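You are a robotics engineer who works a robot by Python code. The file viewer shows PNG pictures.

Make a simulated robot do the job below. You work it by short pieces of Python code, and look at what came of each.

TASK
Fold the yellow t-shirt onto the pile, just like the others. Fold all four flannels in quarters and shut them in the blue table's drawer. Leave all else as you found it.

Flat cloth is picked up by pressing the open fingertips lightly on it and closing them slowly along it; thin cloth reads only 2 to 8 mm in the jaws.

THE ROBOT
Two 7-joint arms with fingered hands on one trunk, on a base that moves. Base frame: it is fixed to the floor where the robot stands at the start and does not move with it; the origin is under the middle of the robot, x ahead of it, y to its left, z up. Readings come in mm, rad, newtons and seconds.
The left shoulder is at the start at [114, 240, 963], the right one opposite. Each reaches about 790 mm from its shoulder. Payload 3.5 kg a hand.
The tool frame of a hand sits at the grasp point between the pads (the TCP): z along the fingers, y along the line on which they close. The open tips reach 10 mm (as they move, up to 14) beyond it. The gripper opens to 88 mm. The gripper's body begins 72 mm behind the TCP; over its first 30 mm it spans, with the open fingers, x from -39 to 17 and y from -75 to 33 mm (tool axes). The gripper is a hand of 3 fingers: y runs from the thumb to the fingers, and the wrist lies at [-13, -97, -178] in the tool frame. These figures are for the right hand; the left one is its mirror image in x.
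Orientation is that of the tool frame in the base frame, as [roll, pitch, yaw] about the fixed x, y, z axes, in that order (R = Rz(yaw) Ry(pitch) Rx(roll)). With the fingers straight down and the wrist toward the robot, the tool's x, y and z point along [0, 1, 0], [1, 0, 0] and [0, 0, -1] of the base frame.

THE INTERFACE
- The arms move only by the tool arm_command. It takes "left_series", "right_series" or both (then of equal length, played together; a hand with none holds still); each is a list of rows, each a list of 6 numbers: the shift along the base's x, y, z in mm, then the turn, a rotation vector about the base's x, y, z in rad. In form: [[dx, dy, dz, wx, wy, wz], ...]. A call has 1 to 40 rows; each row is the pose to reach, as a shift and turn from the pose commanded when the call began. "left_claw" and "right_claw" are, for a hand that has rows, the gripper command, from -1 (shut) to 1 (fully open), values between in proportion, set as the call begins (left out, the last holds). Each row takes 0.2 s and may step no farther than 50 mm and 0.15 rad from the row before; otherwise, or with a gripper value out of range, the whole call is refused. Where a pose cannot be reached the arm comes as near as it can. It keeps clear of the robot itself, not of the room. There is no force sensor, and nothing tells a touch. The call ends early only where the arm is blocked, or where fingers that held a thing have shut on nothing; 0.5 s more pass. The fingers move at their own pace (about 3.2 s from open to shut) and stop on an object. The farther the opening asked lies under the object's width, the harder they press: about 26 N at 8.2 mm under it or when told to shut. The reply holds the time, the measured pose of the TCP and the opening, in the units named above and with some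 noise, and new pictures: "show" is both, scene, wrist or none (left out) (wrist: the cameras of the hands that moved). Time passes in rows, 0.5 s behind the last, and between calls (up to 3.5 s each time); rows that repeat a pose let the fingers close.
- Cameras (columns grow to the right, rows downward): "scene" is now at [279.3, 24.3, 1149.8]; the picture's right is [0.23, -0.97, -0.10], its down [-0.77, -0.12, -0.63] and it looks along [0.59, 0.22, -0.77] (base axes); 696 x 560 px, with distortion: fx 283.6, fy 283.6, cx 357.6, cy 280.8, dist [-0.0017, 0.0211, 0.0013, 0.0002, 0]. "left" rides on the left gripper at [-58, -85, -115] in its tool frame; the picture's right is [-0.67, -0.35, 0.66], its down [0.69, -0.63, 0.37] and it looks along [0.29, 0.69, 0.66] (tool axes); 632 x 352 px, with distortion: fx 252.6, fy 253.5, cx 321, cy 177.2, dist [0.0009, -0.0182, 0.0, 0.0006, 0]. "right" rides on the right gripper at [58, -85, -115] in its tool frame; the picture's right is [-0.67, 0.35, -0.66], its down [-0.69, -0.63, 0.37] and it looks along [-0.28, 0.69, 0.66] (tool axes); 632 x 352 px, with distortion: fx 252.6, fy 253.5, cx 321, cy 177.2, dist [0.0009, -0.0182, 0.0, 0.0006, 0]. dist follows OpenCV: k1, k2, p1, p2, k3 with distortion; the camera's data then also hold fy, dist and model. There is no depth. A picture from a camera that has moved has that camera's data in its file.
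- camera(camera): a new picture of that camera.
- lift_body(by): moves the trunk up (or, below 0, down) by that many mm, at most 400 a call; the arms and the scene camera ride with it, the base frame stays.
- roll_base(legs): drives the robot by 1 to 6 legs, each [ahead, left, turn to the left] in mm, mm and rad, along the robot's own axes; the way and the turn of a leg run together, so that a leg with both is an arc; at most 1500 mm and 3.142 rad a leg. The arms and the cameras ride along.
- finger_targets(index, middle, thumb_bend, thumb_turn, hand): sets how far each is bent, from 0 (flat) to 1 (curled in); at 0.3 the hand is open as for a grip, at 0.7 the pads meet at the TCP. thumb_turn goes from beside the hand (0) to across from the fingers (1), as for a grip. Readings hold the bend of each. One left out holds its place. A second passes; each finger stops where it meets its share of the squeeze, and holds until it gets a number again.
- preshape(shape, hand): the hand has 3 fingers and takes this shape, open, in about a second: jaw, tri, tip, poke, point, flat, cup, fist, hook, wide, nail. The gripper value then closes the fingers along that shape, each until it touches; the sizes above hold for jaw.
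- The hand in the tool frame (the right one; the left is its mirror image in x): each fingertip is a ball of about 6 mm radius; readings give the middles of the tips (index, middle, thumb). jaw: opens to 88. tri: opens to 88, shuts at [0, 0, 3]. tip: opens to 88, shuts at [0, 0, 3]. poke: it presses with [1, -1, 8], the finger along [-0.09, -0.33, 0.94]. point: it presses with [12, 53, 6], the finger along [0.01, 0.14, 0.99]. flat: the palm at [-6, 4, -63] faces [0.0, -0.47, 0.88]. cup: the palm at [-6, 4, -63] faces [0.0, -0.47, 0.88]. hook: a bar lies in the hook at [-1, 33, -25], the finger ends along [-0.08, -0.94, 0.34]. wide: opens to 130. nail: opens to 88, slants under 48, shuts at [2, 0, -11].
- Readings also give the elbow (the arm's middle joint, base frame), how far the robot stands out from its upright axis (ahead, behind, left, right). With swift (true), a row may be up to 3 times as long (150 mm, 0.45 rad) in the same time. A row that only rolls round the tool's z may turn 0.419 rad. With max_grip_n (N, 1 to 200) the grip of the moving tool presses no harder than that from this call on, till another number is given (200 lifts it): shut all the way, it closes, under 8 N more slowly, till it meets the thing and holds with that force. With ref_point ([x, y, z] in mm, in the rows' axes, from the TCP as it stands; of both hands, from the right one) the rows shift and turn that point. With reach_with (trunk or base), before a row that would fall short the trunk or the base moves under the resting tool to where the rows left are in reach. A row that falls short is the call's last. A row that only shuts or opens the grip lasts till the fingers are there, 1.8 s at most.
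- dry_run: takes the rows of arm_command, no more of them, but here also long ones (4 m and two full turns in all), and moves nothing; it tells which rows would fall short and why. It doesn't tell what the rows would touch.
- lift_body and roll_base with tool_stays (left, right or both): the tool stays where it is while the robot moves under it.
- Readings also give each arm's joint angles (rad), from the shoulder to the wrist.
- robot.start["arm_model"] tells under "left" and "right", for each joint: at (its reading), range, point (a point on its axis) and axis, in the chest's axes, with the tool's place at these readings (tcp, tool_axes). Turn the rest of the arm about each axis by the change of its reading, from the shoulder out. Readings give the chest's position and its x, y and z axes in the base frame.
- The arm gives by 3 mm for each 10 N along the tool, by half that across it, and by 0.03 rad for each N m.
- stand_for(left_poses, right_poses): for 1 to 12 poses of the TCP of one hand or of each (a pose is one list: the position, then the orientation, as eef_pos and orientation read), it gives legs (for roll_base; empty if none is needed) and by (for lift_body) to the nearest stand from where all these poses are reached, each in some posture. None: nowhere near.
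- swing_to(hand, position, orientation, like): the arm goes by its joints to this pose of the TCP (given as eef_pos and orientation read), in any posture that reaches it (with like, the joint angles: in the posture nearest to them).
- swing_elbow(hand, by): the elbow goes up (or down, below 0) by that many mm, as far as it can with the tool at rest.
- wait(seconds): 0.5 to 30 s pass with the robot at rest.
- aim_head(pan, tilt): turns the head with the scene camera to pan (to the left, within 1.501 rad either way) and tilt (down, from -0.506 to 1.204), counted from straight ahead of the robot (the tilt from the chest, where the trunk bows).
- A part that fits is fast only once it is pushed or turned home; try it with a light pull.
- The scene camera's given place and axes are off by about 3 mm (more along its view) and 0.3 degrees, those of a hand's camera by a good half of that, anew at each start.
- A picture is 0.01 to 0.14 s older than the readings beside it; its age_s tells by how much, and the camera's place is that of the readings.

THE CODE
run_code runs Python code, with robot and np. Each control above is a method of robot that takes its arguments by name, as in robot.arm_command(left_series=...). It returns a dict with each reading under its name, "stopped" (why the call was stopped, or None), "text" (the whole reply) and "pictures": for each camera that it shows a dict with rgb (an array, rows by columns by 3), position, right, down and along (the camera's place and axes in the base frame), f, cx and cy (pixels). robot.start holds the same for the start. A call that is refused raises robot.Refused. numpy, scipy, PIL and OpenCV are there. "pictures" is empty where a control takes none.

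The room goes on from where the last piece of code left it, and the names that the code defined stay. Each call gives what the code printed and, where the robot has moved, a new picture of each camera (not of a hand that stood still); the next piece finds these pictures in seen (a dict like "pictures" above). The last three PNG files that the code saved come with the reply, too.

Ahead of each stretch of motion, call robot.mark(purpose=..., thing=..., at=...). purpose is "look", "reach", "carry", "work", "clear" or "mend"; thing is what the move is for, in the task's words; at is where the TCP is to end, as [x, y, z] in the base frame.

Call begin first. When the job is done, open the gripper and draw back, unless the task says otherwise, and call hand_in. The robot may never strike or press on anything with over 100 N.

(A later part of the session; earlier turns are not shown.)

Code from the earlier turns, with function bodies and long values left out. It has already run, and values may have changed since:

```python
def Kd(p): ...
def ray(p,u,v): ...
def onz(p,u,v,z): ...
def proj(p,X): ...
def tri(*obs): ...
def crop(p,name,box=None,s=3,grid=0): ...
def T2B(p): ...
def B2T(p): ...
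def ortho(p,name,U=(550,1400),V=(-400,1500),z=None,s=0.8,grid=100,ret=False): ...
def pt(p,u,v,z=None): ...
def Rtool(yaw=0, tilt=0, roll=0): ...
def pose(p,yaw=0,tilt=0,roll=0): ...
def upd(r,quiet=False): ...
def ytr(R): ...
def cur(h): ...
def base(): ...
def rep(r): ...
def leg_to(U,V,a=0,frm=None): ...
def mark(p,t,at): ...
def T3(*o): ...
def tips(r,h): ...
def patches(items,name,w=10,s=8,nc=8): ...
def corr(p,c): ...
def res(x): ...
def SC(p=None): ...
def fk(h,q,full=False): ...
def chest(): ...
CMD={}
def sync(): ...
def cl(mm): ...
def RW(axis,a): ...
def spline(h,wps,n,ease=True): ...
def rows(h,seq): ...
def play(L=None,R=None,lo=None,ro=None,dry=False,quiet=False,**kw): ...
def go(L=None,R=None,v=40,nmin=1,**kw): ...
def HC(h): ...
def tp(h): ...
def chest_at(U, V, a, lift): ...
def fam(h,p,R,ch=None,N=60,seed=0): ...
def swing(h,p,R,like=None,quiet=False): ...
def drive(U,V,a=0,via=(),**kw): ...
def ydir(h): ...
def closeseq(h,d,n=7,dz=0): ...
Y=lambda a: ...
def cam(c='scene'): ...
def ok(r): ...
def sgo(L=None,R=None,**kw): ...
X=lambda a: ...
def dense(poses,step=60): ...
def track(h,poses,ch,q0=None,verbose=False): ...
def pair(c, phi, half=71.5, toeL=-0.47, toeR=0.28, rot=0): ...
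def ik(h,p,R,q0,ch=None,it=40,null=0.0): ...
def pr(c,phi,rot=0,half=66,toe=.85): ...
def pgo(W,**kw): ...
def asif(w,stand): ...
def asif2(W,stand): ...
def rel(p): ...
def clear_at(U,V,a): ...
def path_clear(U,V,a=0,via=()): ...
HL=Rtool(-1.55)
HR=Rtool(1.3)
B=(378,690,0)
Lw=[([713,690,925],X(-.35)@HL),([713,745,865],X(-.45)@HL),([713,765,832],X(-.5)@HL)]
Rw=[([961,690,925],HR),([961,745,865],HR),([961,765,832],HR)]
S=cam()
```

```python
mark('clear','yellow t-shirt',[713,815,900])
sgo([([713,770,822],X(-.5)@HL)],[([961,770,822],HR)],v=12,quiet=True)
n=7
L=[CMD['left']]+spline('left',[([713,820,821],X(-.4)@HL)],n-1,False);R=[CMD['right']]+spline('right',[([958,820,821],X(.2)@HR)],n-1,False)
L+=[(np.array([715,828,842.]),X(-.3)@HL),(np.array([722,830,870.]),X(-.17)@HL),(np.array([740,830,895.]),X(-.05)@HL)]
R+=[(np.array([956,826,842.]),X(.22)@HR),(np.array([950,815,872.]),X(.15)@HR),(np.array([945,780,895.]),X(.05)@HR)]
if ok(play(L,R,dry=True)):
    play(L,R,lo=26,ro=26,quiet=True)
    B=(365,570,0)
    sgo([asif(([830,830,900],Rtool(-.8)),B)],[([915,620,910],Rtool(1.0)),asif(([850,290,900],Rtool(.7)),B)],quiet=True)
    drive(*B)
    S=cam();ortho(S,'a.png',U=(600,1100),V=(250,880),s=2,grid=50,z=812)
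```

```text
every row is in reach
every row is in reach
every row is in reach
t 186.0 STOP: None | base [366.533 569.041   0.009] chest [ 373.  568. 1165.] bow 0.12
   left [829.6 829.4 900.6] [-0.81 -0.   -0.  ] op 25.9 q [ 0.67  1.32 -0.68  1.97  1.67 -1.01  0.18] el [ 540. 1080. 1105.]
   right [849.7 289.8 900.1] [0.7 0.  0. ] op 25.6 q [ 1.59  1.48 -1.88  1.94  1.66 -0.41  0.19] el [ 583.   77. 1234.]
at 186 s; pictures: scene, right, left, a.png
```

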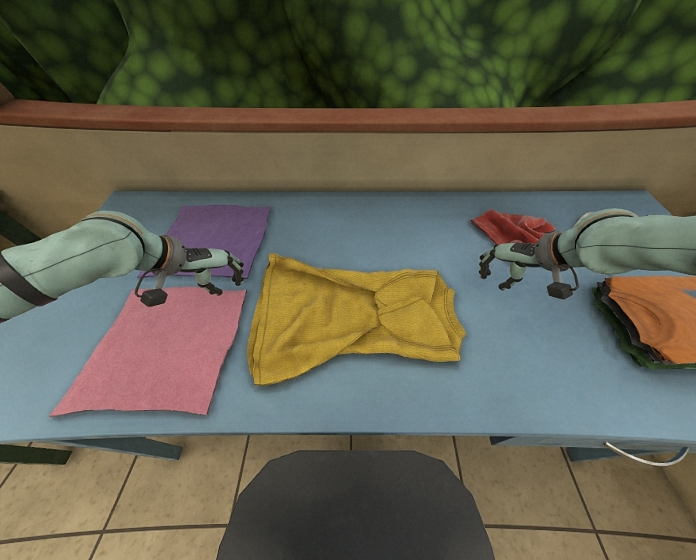

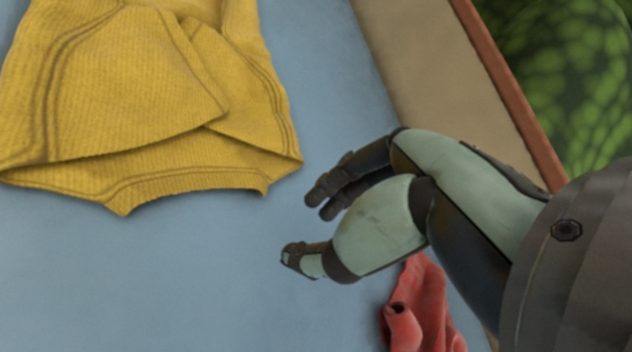

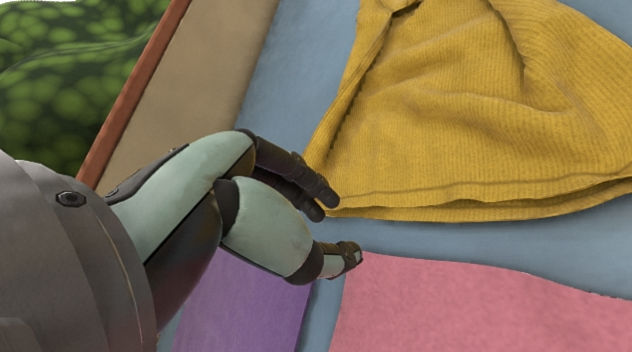

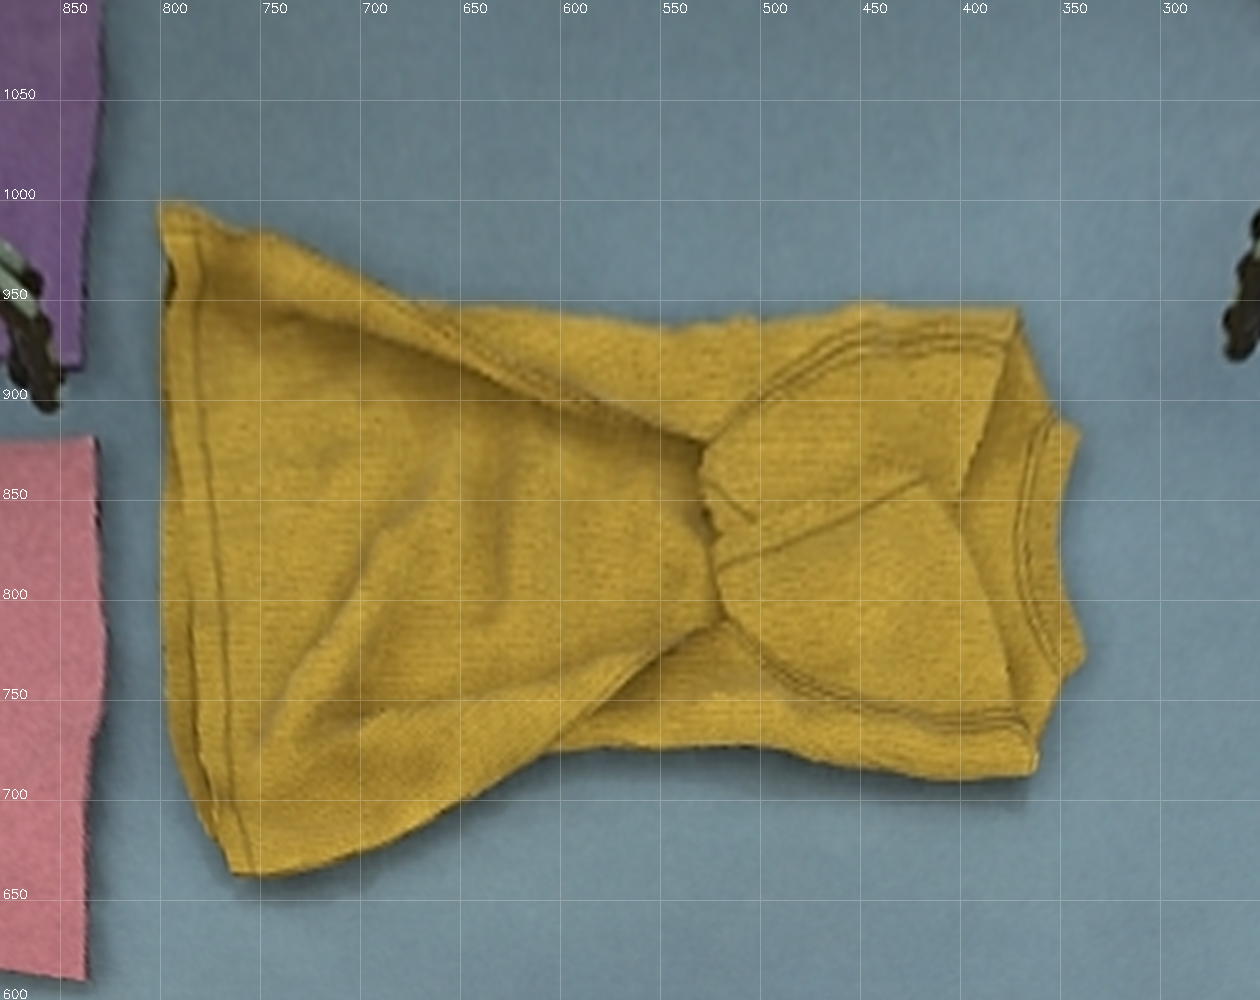

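```python
Rc=cam('right');S=cam();Lc=cam('left')
crop(Rc,'a.png',(0,0,330,230),s=4,grid=20);crop(S,'b.png',(350,255,480,375),s=8,grid=10);crop(S,'c.png',(235,240,385,395),s=6,grid=10)
```

```text
at 186 s; pictures: a.png, b.png, c.png
```

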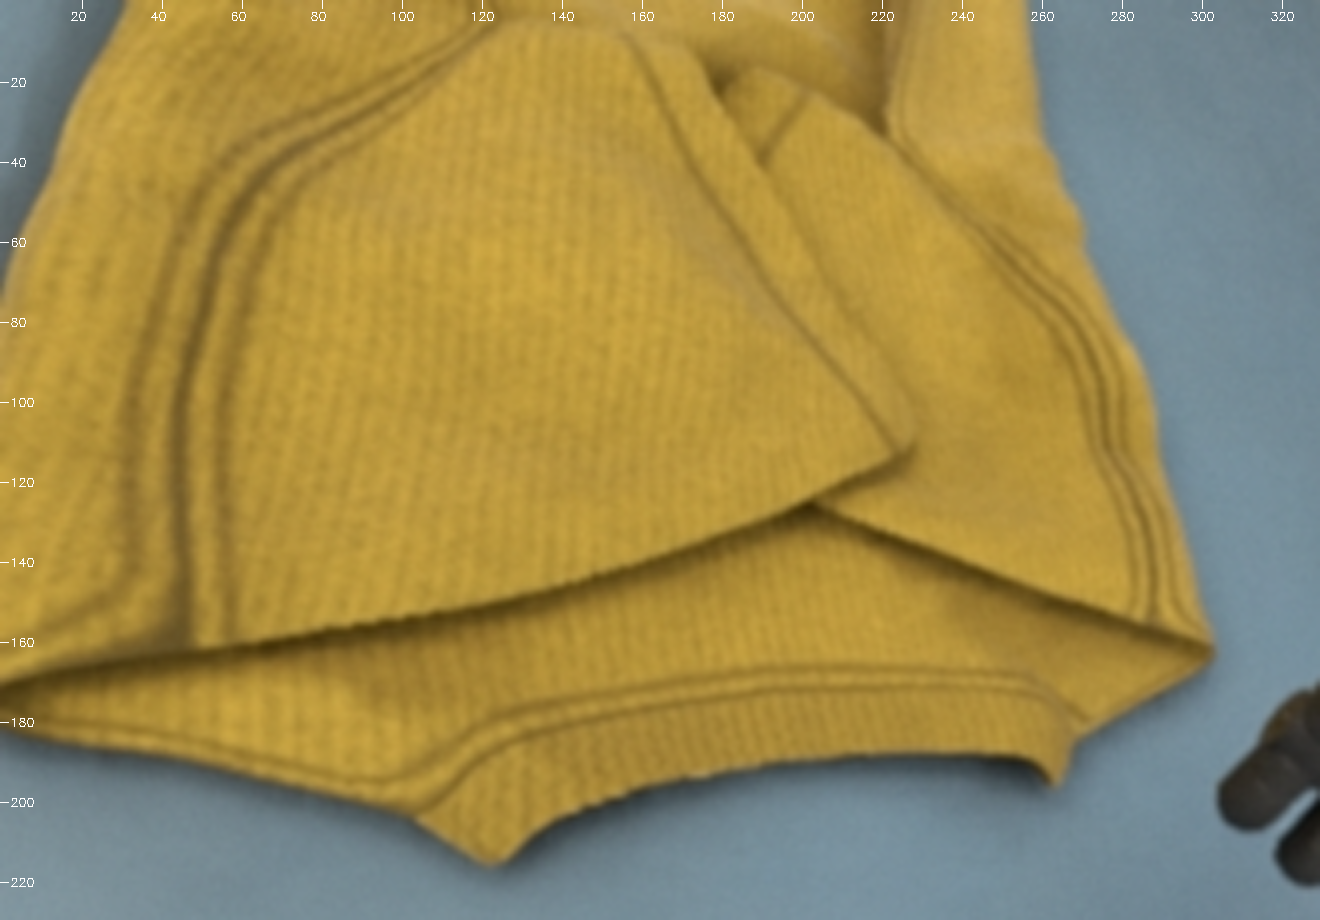

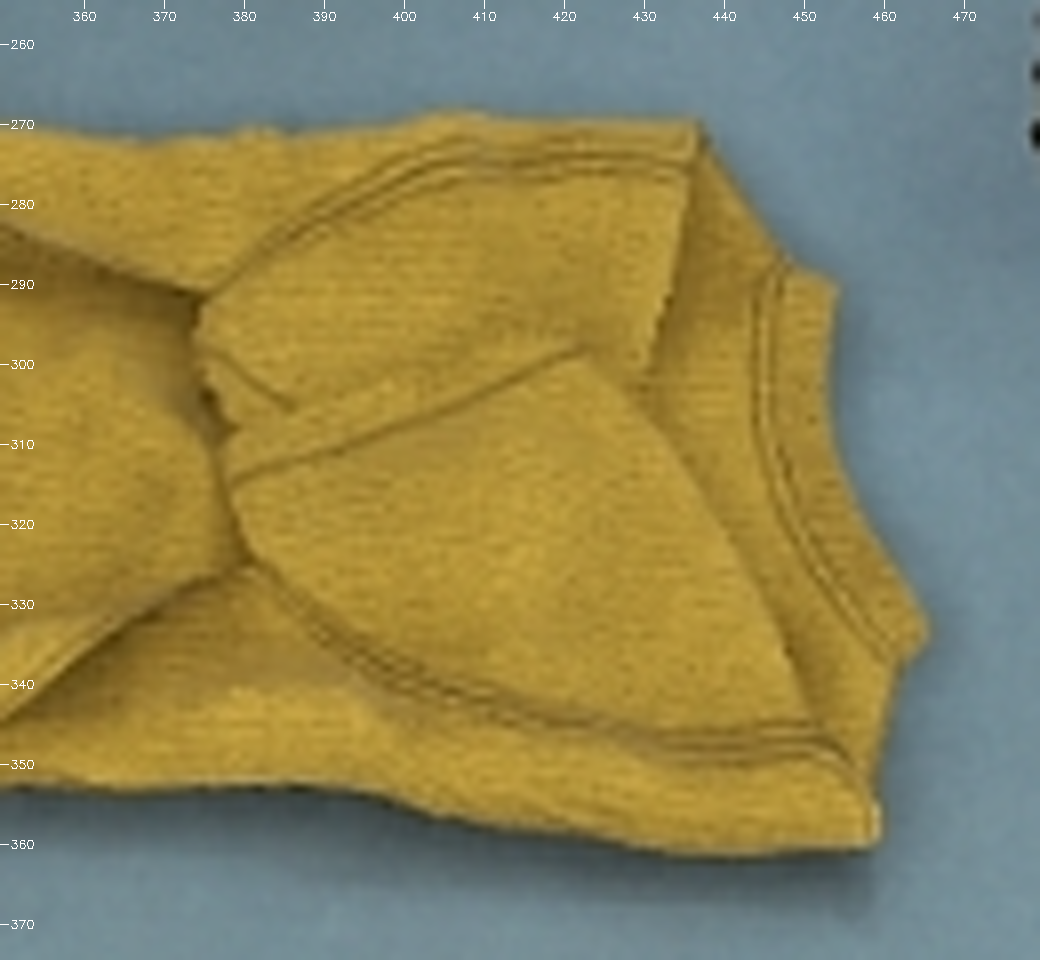

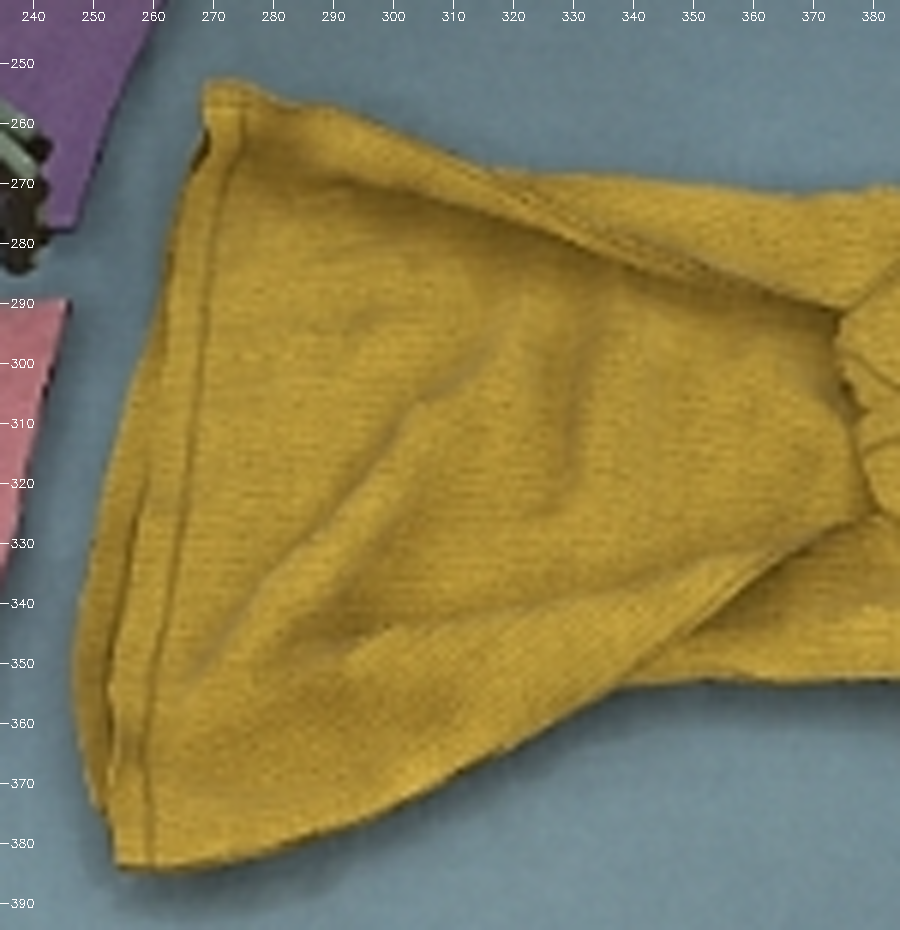

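```python
for nm,a,b in [('neckN',(466,333.5),(123,216)),('neckF',(454.3,290.3),(263.5,196.5)),('cuffseam tip',(422,298),(224,113)),('cross',(429.5,303.5),(203,124)),('shN',(451.5,347),(47,161)),('shF',(436,274.5),(288,155)),('foldF',(437,270),(303,162)),('cuff low',(378.5,314.5),(156,8)),('pitF',(375,291),(221,33)),('pitN',(381,325),(122,6)),('cuffF',(386,305.5),(190,40))]:
    print(nm,T3((S,*a),(Rc,*b)))
print(T3((S,268.5,253.5),(Lc,318,212)))
```

```text
neckN (array([775.6, 333.2, 803.6]), [0.3, 0.3])
neckF (array([888.4, 336.4, 803.7]), [0.7, 0.7])
cuffseam tip (array([859.2, 419.7, 815.1]), [0.2, 0.2])
cross (array([839.4, 405.1, 817.2]), [3.0, 3.0])
shN (array([740.5, 372. , 809.6]), [1.6, 1.6])
shF (array([925.3, 377.3, 815.7]), [1.8, 1.8])
foldF (array([945.5, 370.4, 811.6]), [0.4, 0.4])
cuff low (array([812.4, 521.9, 818.9]), [0.1, 0.1])
pitF (array([878.5, 527.4, 813.2]), [0.3, 0.3])
pitN (array([787.7, 516.8, 814.1]), [1.3, 1.3])
cuffF (array([841.4, 503.4, 811.1]), [0.9, 0.9])
(array([972.6, 796.2, 803.8]), [23.2, 23.2])
at 186 s; pictures: none, as the robot has not moved
```

```python
mark('mend','yellow t-shirt',[832,333,811])
R0_=Rtool(0)
sgo([([835,770,860],R0_),([835,762,835],R0_),([835,762,810],R0_)],[([832,360,860],R0_),([832,366,835],R0_),([832,366,810],R0_)],lo=88,ro=88,v=24,quiet=True)
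sgo([([835,766,810],R0_)],[([832,334,810],R0_)],v=10)
sgo([([837,770,850],R0_),([930,790,880],Rtool(.3))],[([832,332,850],R0_),([880,330,870],Rtool(1.3))],lo=22,ro=20,quiet=True)
S=cam();ortho(S,'a.png',U=(600,1100),V=(250,880),s=2,grid=50,z=812)
```

```text
every row is in reach
every row is in reach
t 190.8 STOP: None | base [366.595 569.231   0.009] chest [ 372.  568. 1164.] bow 0.12
   left [834.6 766.7 810.9] [-0.  0.  0.] op 85.7 q [ 0.65  0.92 -0.87  2.03  0.84 -1.51  1.57] el [ 573. 1016. 1004.]
   right [832.5 334.9 811. ] [0.   0.01 0.  ] op 79.2 q [ 1.27  1.2  -1.7   2.06  0.72 -1.11  2.  ] el [ 630.  106. 1149.]
   err {'left': array([-0.4,  0.7,  0.9]), 'right': array([0.5, 0.9, 1. ])}
every row is in reach
at 194 s; pictures: scene, right, left, a.png
```

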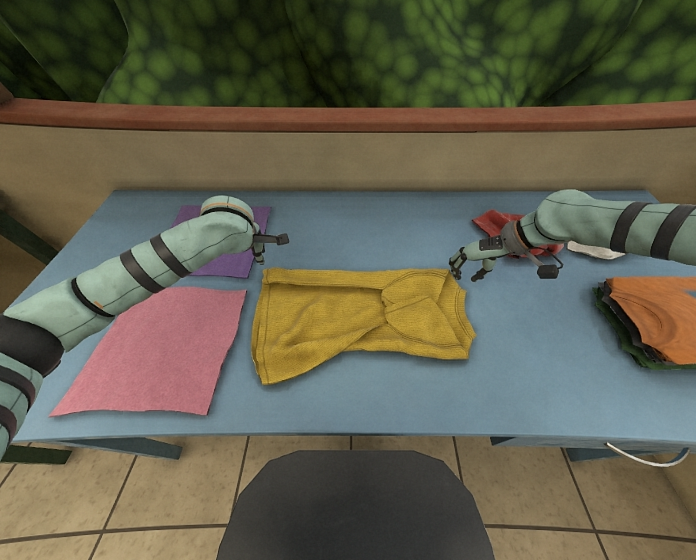

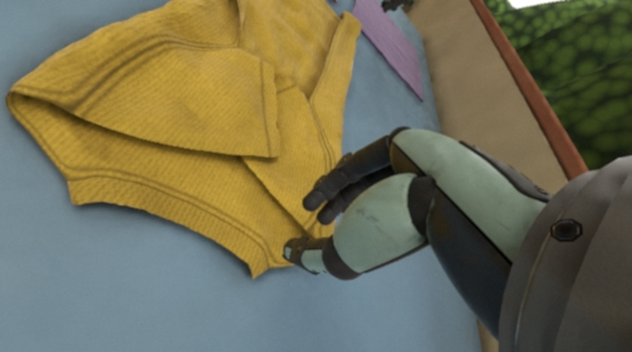

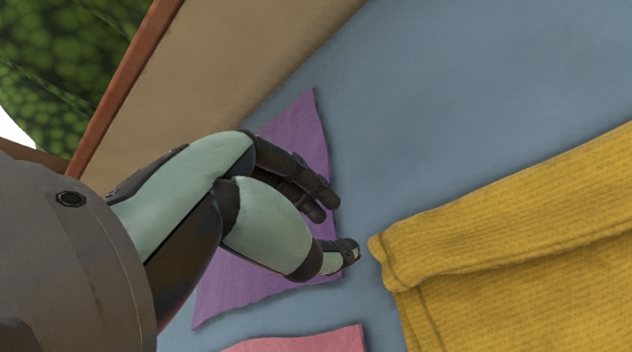

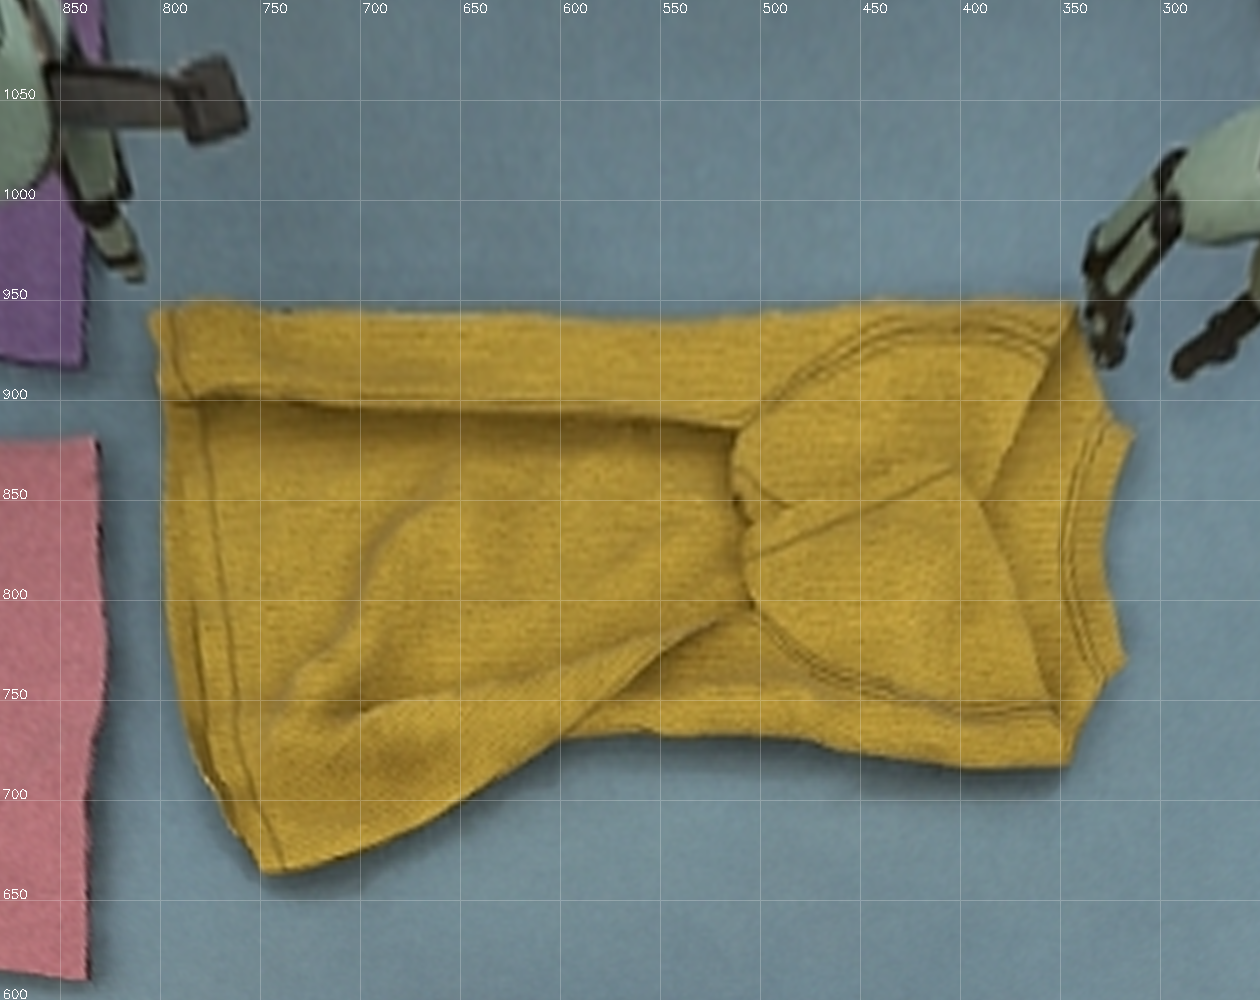

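```python
mark('mend','yellow t-shirt',[897,380,816])
AL=Rtool(0);AR=Rtool(1.2)
sgo([([908,768,845],AL),([906,765,816],AL)],[([895,376,845],AR),([897,380,816],AR)],lo=24,ro=22,v=18,quiet=True)
play(closeseq('left',8,6),closeseq('right',9,6),lo=0,ro=0,max_grip_n=5)
sgo([([912,765,826],AL)],[([898,388,826],AR)],v=8)
```

```text
every row is in reach
t 198.0 STOP: None | base [366.564 569.136   0.009] chest [ 374.  568. 1164.] bow 0.13
   left [914.2 765.4 816. ] [ 0. -0. -0.] op 0.0 q [ 0.8   0.82 -0.85  1.72  0.91 -1.4   1.4 ] el [ 614.  985. 1011.]
   right [900.5 389.2 815.6] [ 1.2  0.  -0. ] op 0.0 q [ 1.36  1.01 -1.66  1.46  2.32 -0.59 -0.76] el [ 672.  151. 1143.]
   err {'left': array([ 0.2,  0.4, -0. ]), 'right': array([ 0.2,  0.8, -0.4])}
every row is in reach
t 198.9 STOP: None | base [366.564 569.136   0.009] chest [ 374.  568. 1164.] bow 0.13
   left [911.6 765.5 825.6] [ 0. -0. -0.] op 0.0 q [ 0.81  0.83 -0.84  1.75  0.93 -1.43  1.41] el [ 615.  988. 1015.]
   right [898.  388.8 826.2] [ 1.2  0.  -0. ] op 0.0 q [ 1.38  1.03 -1.67  1.49  2.31 -0.59 -0.73] el [ 671.  147. 1151.]
   err {'left': array([-0.4,  0.5, -0.4]), 'right': array([0. , 0.8, 0.2])}
at 199 s; pictures: scene, right, left
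```

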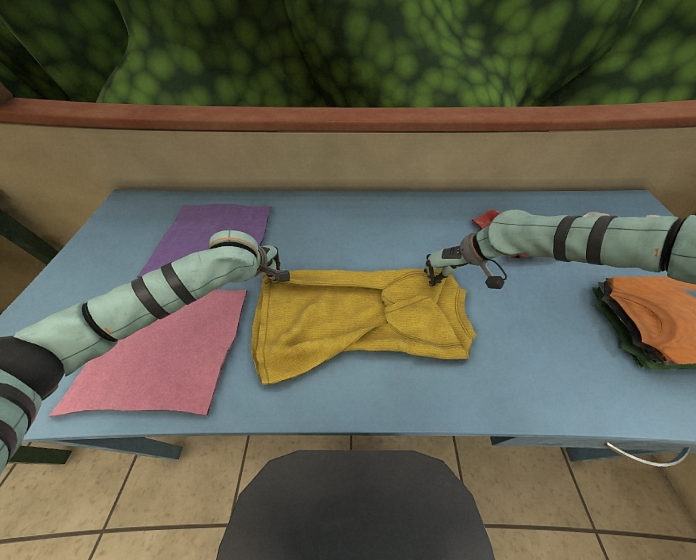

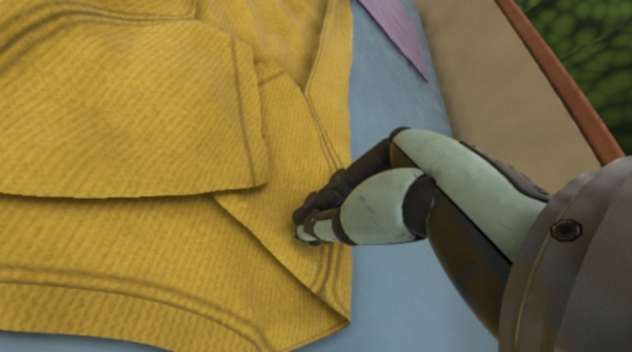

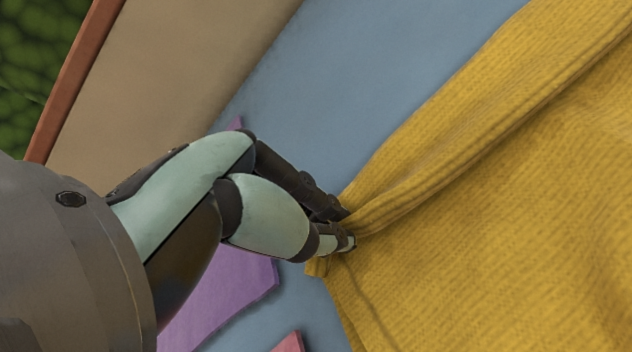

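```python
play(None,[(np.array([896,383,825.]),AR),(np.array([895,379,824.]),AR),(np.array([895,378,822.]),AR),(np.array([895,378,819.]),AR),(np.array([895,378,815.]),AR),(np.array([895,378,812.6]),AR)],ro=22)
play(None,closeseq('right',9,6),ro=0,max_grip_n=5)
sgo(None,[([896,386,826],AR)],v=8)
```

```text
t 202.6 STOP: None | base [366.564 569.136   0.009] chest [ 374.  568. 1164.] bow 0.13
   left [911.7 765.7 825.6] [ 0. -0. -0.] op 0.0 q [ 0.81  0.83 -0.84  1.75  0.93 -1.43  1.41] el [ 615.  987. 1015.]
   right [895.4 378.9 813.6] [ 1.2  0.  -0. ] op 22.3 q [ 1.33  1.04 -1.64  1.47  2.31 -0.59 -0.78] el [ 666.  143. 1141.]
   err {'right': array([0.4, 0.9, 1. ])}
t 204.3 STOP: None | base [366.564 569.136   0.009] chest [ 373.  569. 1164.] bow 0.13
   left [911.6 766.  825.5] [ 0. -0. -0.] op 0.0 q [ 0.81  0.83 -0.84  1.75  0.93 -1.43  1.41] el [ 615.  987. 1014.]
   right [898.9 387.6 813.9] [ 1.2  0.  -0. ] op 0.0 q [ 1.34  1.02 -1.65  1.46  2.31 -0.59 -0.76] el [ 670.  149. 1140.]
   err {'right': array([0.6, 1.2, 1.3])}
every row is in reach
t 205.1 STOP: None | base [366.564 569.136   0.009] chest [ 374.  568. 1164.] bow 0.13
   left [911.6 765.8 825.8] [ 0. -0. -0.] op 0.0 q [ 0.81  0.83 -0.84  1.75  0.93 -1.43  1.41] el [ 614.  988. 1015.]
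   right [895.7 386.6 825.5] [ 1.2  0.  -0. ] op 0.0 q [ 1.37  1.04 -1.66  1.5   2.29 -0.59 -0.72] el [ 668.  144. 1149.]
   err {'right': array([-0.3,  0.6, -0.5])}
at 205 s; pictures: scene
```

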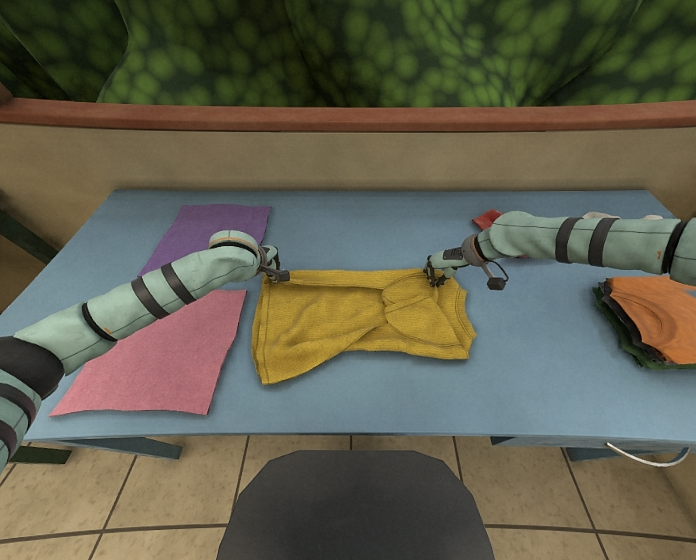

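```python
Rc=cam('right');crop(Rc,'a.png',(150,100,450,352),s=3,grid=20)
```

```text
at 209 s; pictures: a.png
```

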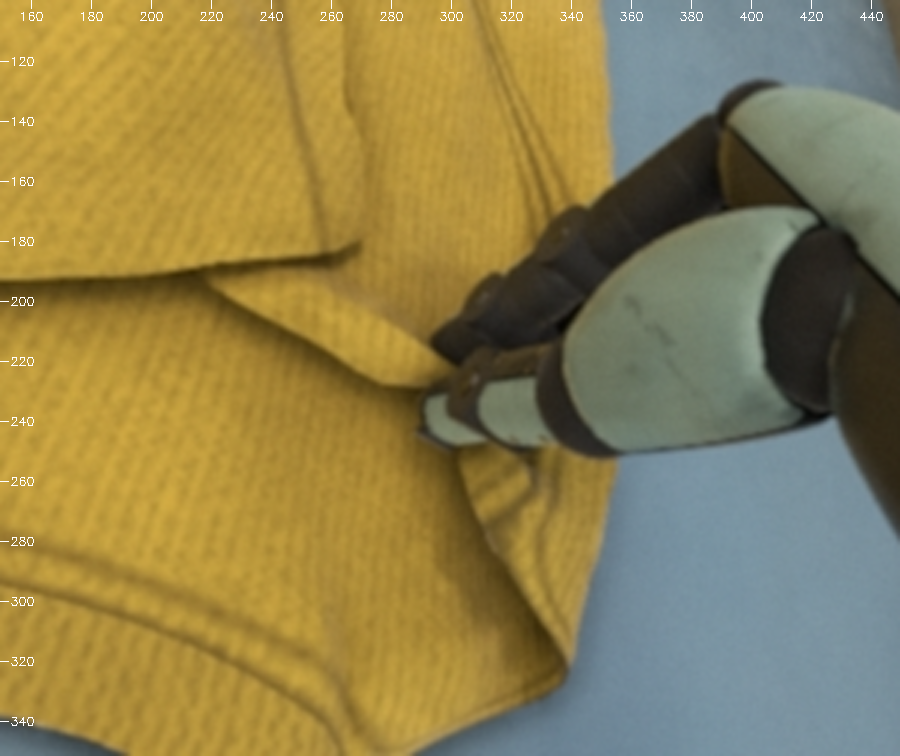

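```python
sgo([([892,767,826],AL),([874,768,820],AL)],[([876,381,826],AR),([857,378,821],AR)],v=10)
S=cam();ortho(S,'a.png',U=(600,1100),V=(250,880),s=2,grid=50,z=812)
```

```text
every row is in reach
t 213.6 STOP: None | base [366.564 569.136   0.009] chest [ 373.  568. 1165.] bow 0.12
   left [873.8 768.5 819.6] [ 0. -0. -0.] op 0.0 q [ 0.72  0.88 -0.84  1.9   0.89 -1.47  1.49] el [ 592. 1004. 1010.]
   right [857.4 378.5 821.2] [ 1.2 -0.   0. ] op 0.0 q [ 1.38  1.13 -1.74  1.66  2.21 -0.48 -0.69] el [ 653.  127. 1163.]
   err {'left': array([-0.2,  0.5, -0.4]), 'right': array([0.4, 0.5, 0.2])}
at 214 s; pictures: scene, right, left, a.png
```

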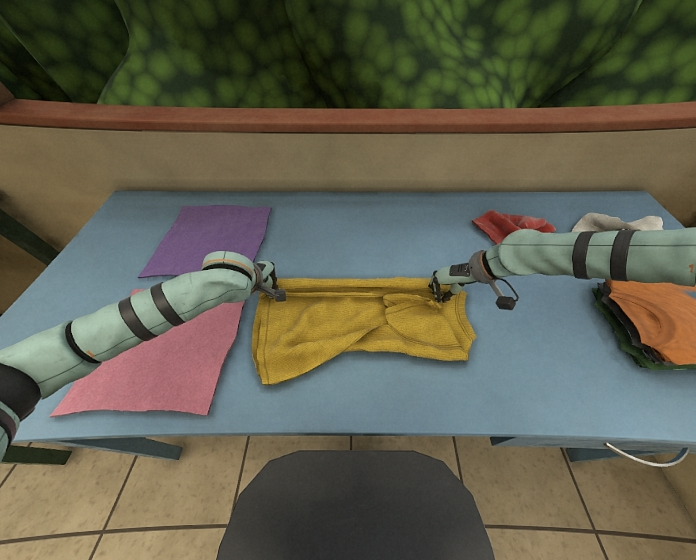

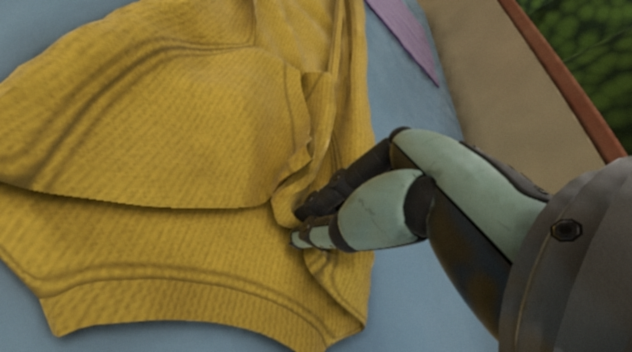

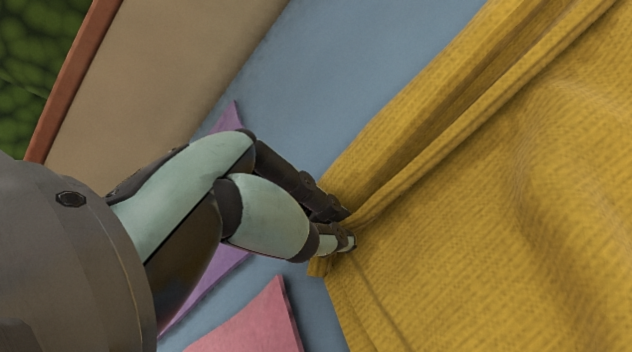

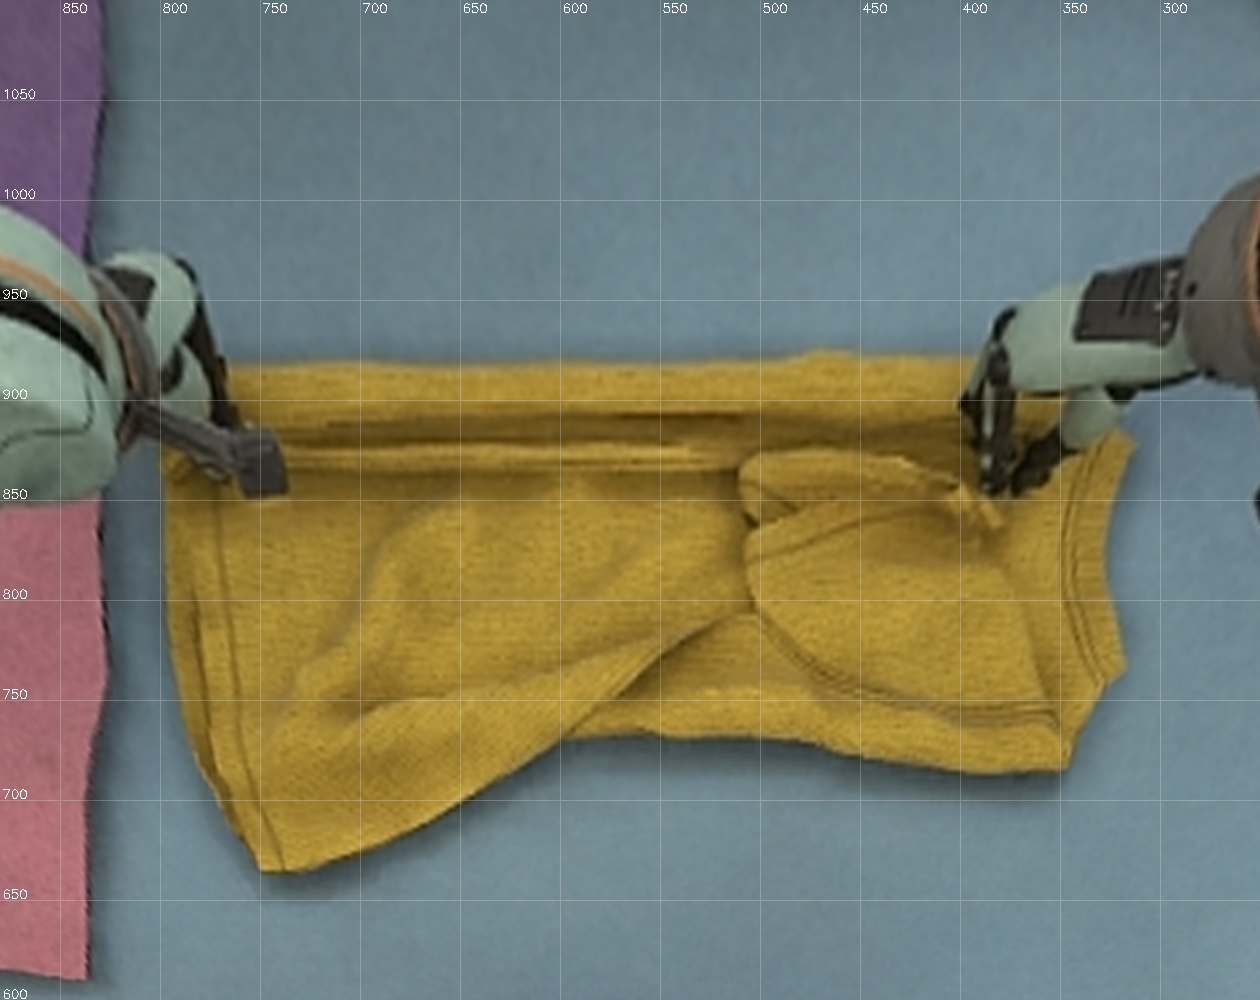

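```python
n=6
L=[CMD['left']]+spline('left',[([832,770,817],AL)],n-1,False);R=[CMD['right']]+spline('right',[([853,348,817],AR)],n-1,False)
play(L,R,lo=20,ro=22,quiet=True)
mark('mend','yellow t-shirt',[682,737,811])
BL=Rtool(-.4);BR=Rtool(1.6)
sgo([([822,770,845],AL),([740,750,865],Rtool(-.25)),([684,738,840],BL),([682,737,809],BL)],[([848,345,840],AR),([815,355,852],BR),([800,378,838],BR),([800,381,812.6],BR)],v=24,quiet=True)
play(closeseq('left',8,6),closeseq('right',9,6),lo=0,ro=0,max_grip_n=5)
sgo([([695,745,832],Y(.1)@BL)],[([802,388,828],BR)],v=12)
```

```text
every row is in reach
t 220.7 STOP: None | base [366.564 569.136   0.009] chest [ 371.  568. 1164.] bow 0.12
   left [688.7 734.4 811.3] [-0.4  0.   0. ] op 0.0 q [-0.    0.6  -0.45  2.43  0.75 -1.62  0.86] el [401. 969. 905.]
   right [799.7 391.4 813.8] [ 1.6  0.  -0. ] op 0.0 q [ 1.27  1.14 -1.61  1.74  2.31 -0.72 -0.99] el [ 643.  119. 1143.]
   err {'left': array([-0.7,  0.5,  2.3]), 'right': array([-0. ,  1.4,  1.2])}
every row is in reach
t 222.5 STOP: None | base [366.564 569.136   0.009] chest [ 373.  568. 1164.] bow 0.12
   left [694.8 745.  830.8] [-0.4  -0.09 -0.04] op 0.0 q [ 0.09  0.63 -0.38  2.43  1.02 -1.82  0.97] el [431. 978. 910.]
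   right [802.1 388.9 827.9] [1.6 0.  0. ] op 0.0 q [ 1.3   1.17 -1.6   1.76  2.32 -0.75 -0.96] el [ 640.  115. 1152.]
   err {'left': array([-0.2, -0. , -1.2]), 'right': array([ 0.1,  0.9, -0.1])}
at 223 s; pictures: scene, right, left
```

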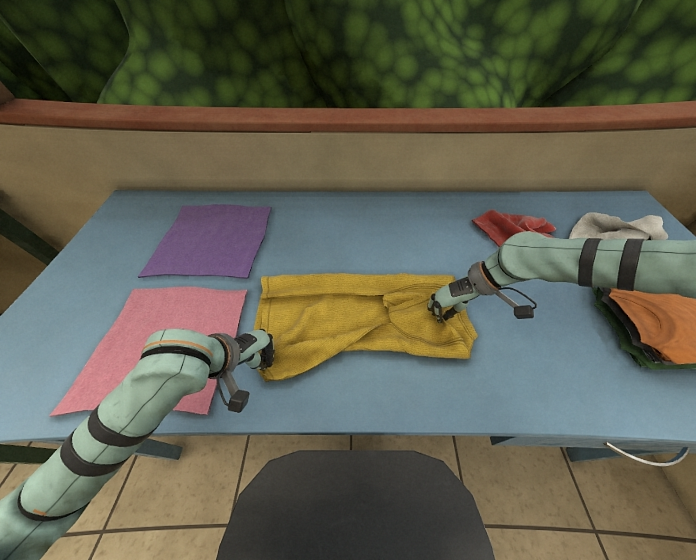

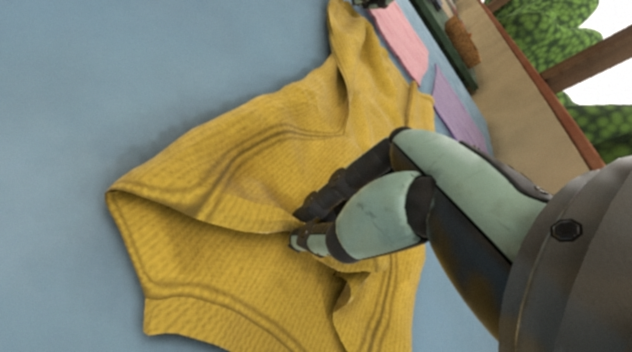

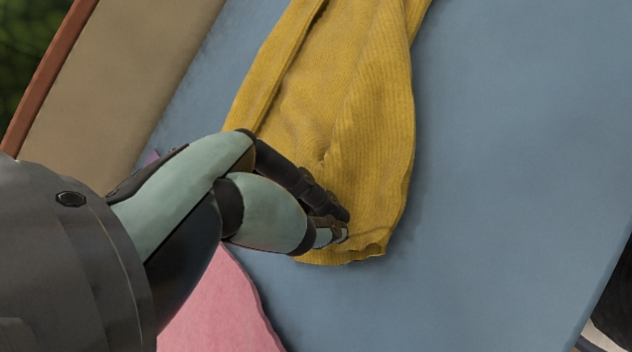

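```python
Lc=cam('left');a=pt(Lc,385,252,805);print(a,pt(Lc,300,263,805),pt(Lc,412,180,805))
g=np.r_[a[:2]+27*np.array([np.cos(-.4),np.sin(-.4)]),808]
play([(g+[4,3,20],Y(.05)@BL),(g+[0,0,17],BL),(g+[0,0,14],BL),(g+[0,0,11],BL),(g+[0,0,8],BL),(g+[0,0,4],BL),(g,BL)],None,lo=32)
play(closeseq('left',11,7),None,lo=0,max_grip_n=8)
sgo([([705,745,830],Y(.1)@BL)],None,v=12,show='wrist')
crop(cam('left'),'a.png',(200,80,480,330),s=3)
```

```text
[669.809 744.428 805.   ] [722.905 787.208 805.   ] [676.839 697.369 805.   ]
t 226.4 STOP: None | base [366.595 569.231   0.009] chest [ 371.  568. 1165.] bow 0.12
   left [694.8 733.8 811.5] [-0.39  0.   -0.  ] op 32.0 q [ 0.01  0.6  -0.45  2.41  0.76 -1.62  0.86] el [406. 970. 904.]
   right [801.6 388.8 827.9] [1.6 0.  0. ] op 0.0 q [ 1.29  1.16 -1.6   1.76  2.32 -0.75 -0.97] el [ 641.  115. 1151.]
   err {'left': array([ 0.2, -0.1,  3.5])}
t 228.2 STOP: None | base [366.659 569.105   0.009] chest [ 372.  567. 1164.] bow 0.12
   left [704.8 729.2 811.5] [-0.4 -0.  -0. ] op 0.4 q [ 0.05  0.59 -0.45  2.38  0.78 -1.64  0.87] el [419. 965. 901.]
   right [801.8 388.4 827.8] [1.6 0.  0. ] op 0.0 q [ 1.3   1.16 -1.6   1.76  2.32 -0.75 -0.97] el [ 641.  115. 1151.]
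   err {'left': array([-0. , -0.4,  3.5])}
every row is in reach
t 229.2 STOP: None | base [366.564 569.136   0.009] chest [ 373.  568. 1164.] bow 0.12
   left [705.3 745.6 829.4] [-0.4  -0.09 -0.04] op 0.0 q [ 0.12  0.62 -0.37  2.4   1.04 -1.83  0.95] el [439. 974. 908.]
   right [802.2 388.9 827.9] [1.6 0.  0. ] op 0.0 q [ 1.3   1.17 -1.6   1.76  2.32 -0.75 -0.96] el [ 640.  115. 1152.]
   err {'left': array([ 0.3,  0.6, -0.6])}
at 229 s; pictures: scene, left, a.png
```

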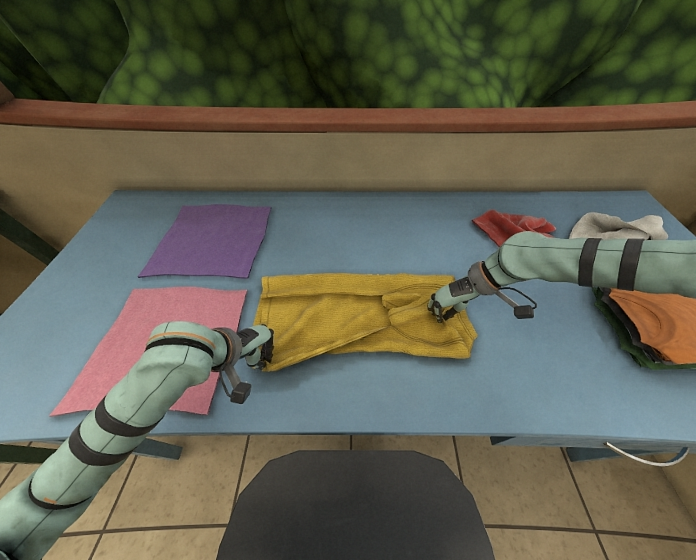

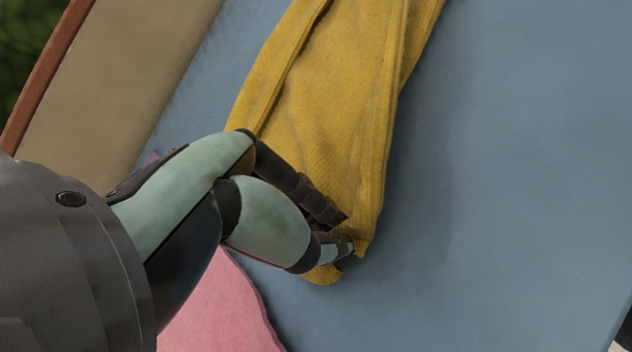

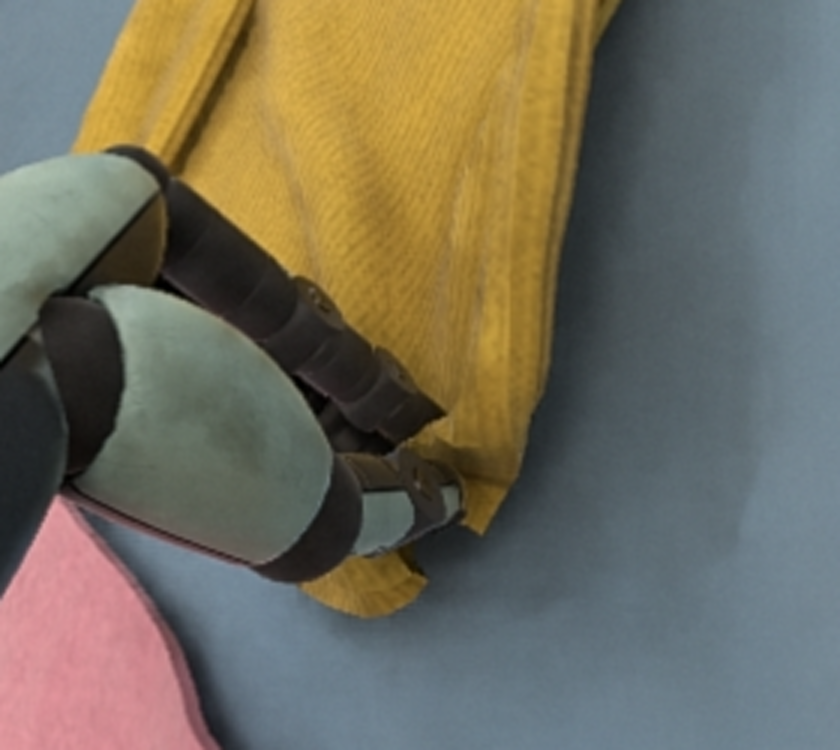

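```python
sgo([([722,762,843],Y(.3)@BL),([748,772,840],Y(.55)@BL),([768,774,829],Y(.7)@BL)],[([810,386,829],BR),([818,384,827],BR),([824,382,822],BR)],v=16)
S=cam();ortho(S,'a.png',U=(600,1100),V=(250,880),s=2,grid=50,z=812)
```

```text
every row is in reach
t 232.8 STOP: None | base [366.564 569.136   0.009] chest [ 373.  568. 1165.] bow 0.12
   left [767.7 774.1 828.6] [-0.5  -0.63 -0.32] op 0.0 q [ 0.6   0.72 -0.46  1.76  1.87 -2.15  1.14] el [577. 979. 970.]
   right [824.2 383.5 822.2] [1.6 0.  0. ] op 0.0 q [ 1.27  1.12 -1.56  1.65  2.38 -0.82 -1.02] el [ 647.  122. 1142.]
   err {'left': array([-0.3,  0.1, -0.4]), 'right': array([0.2, 1.5, 0.2])}
at 233 s; pictures: scene, right, left, a.png
```

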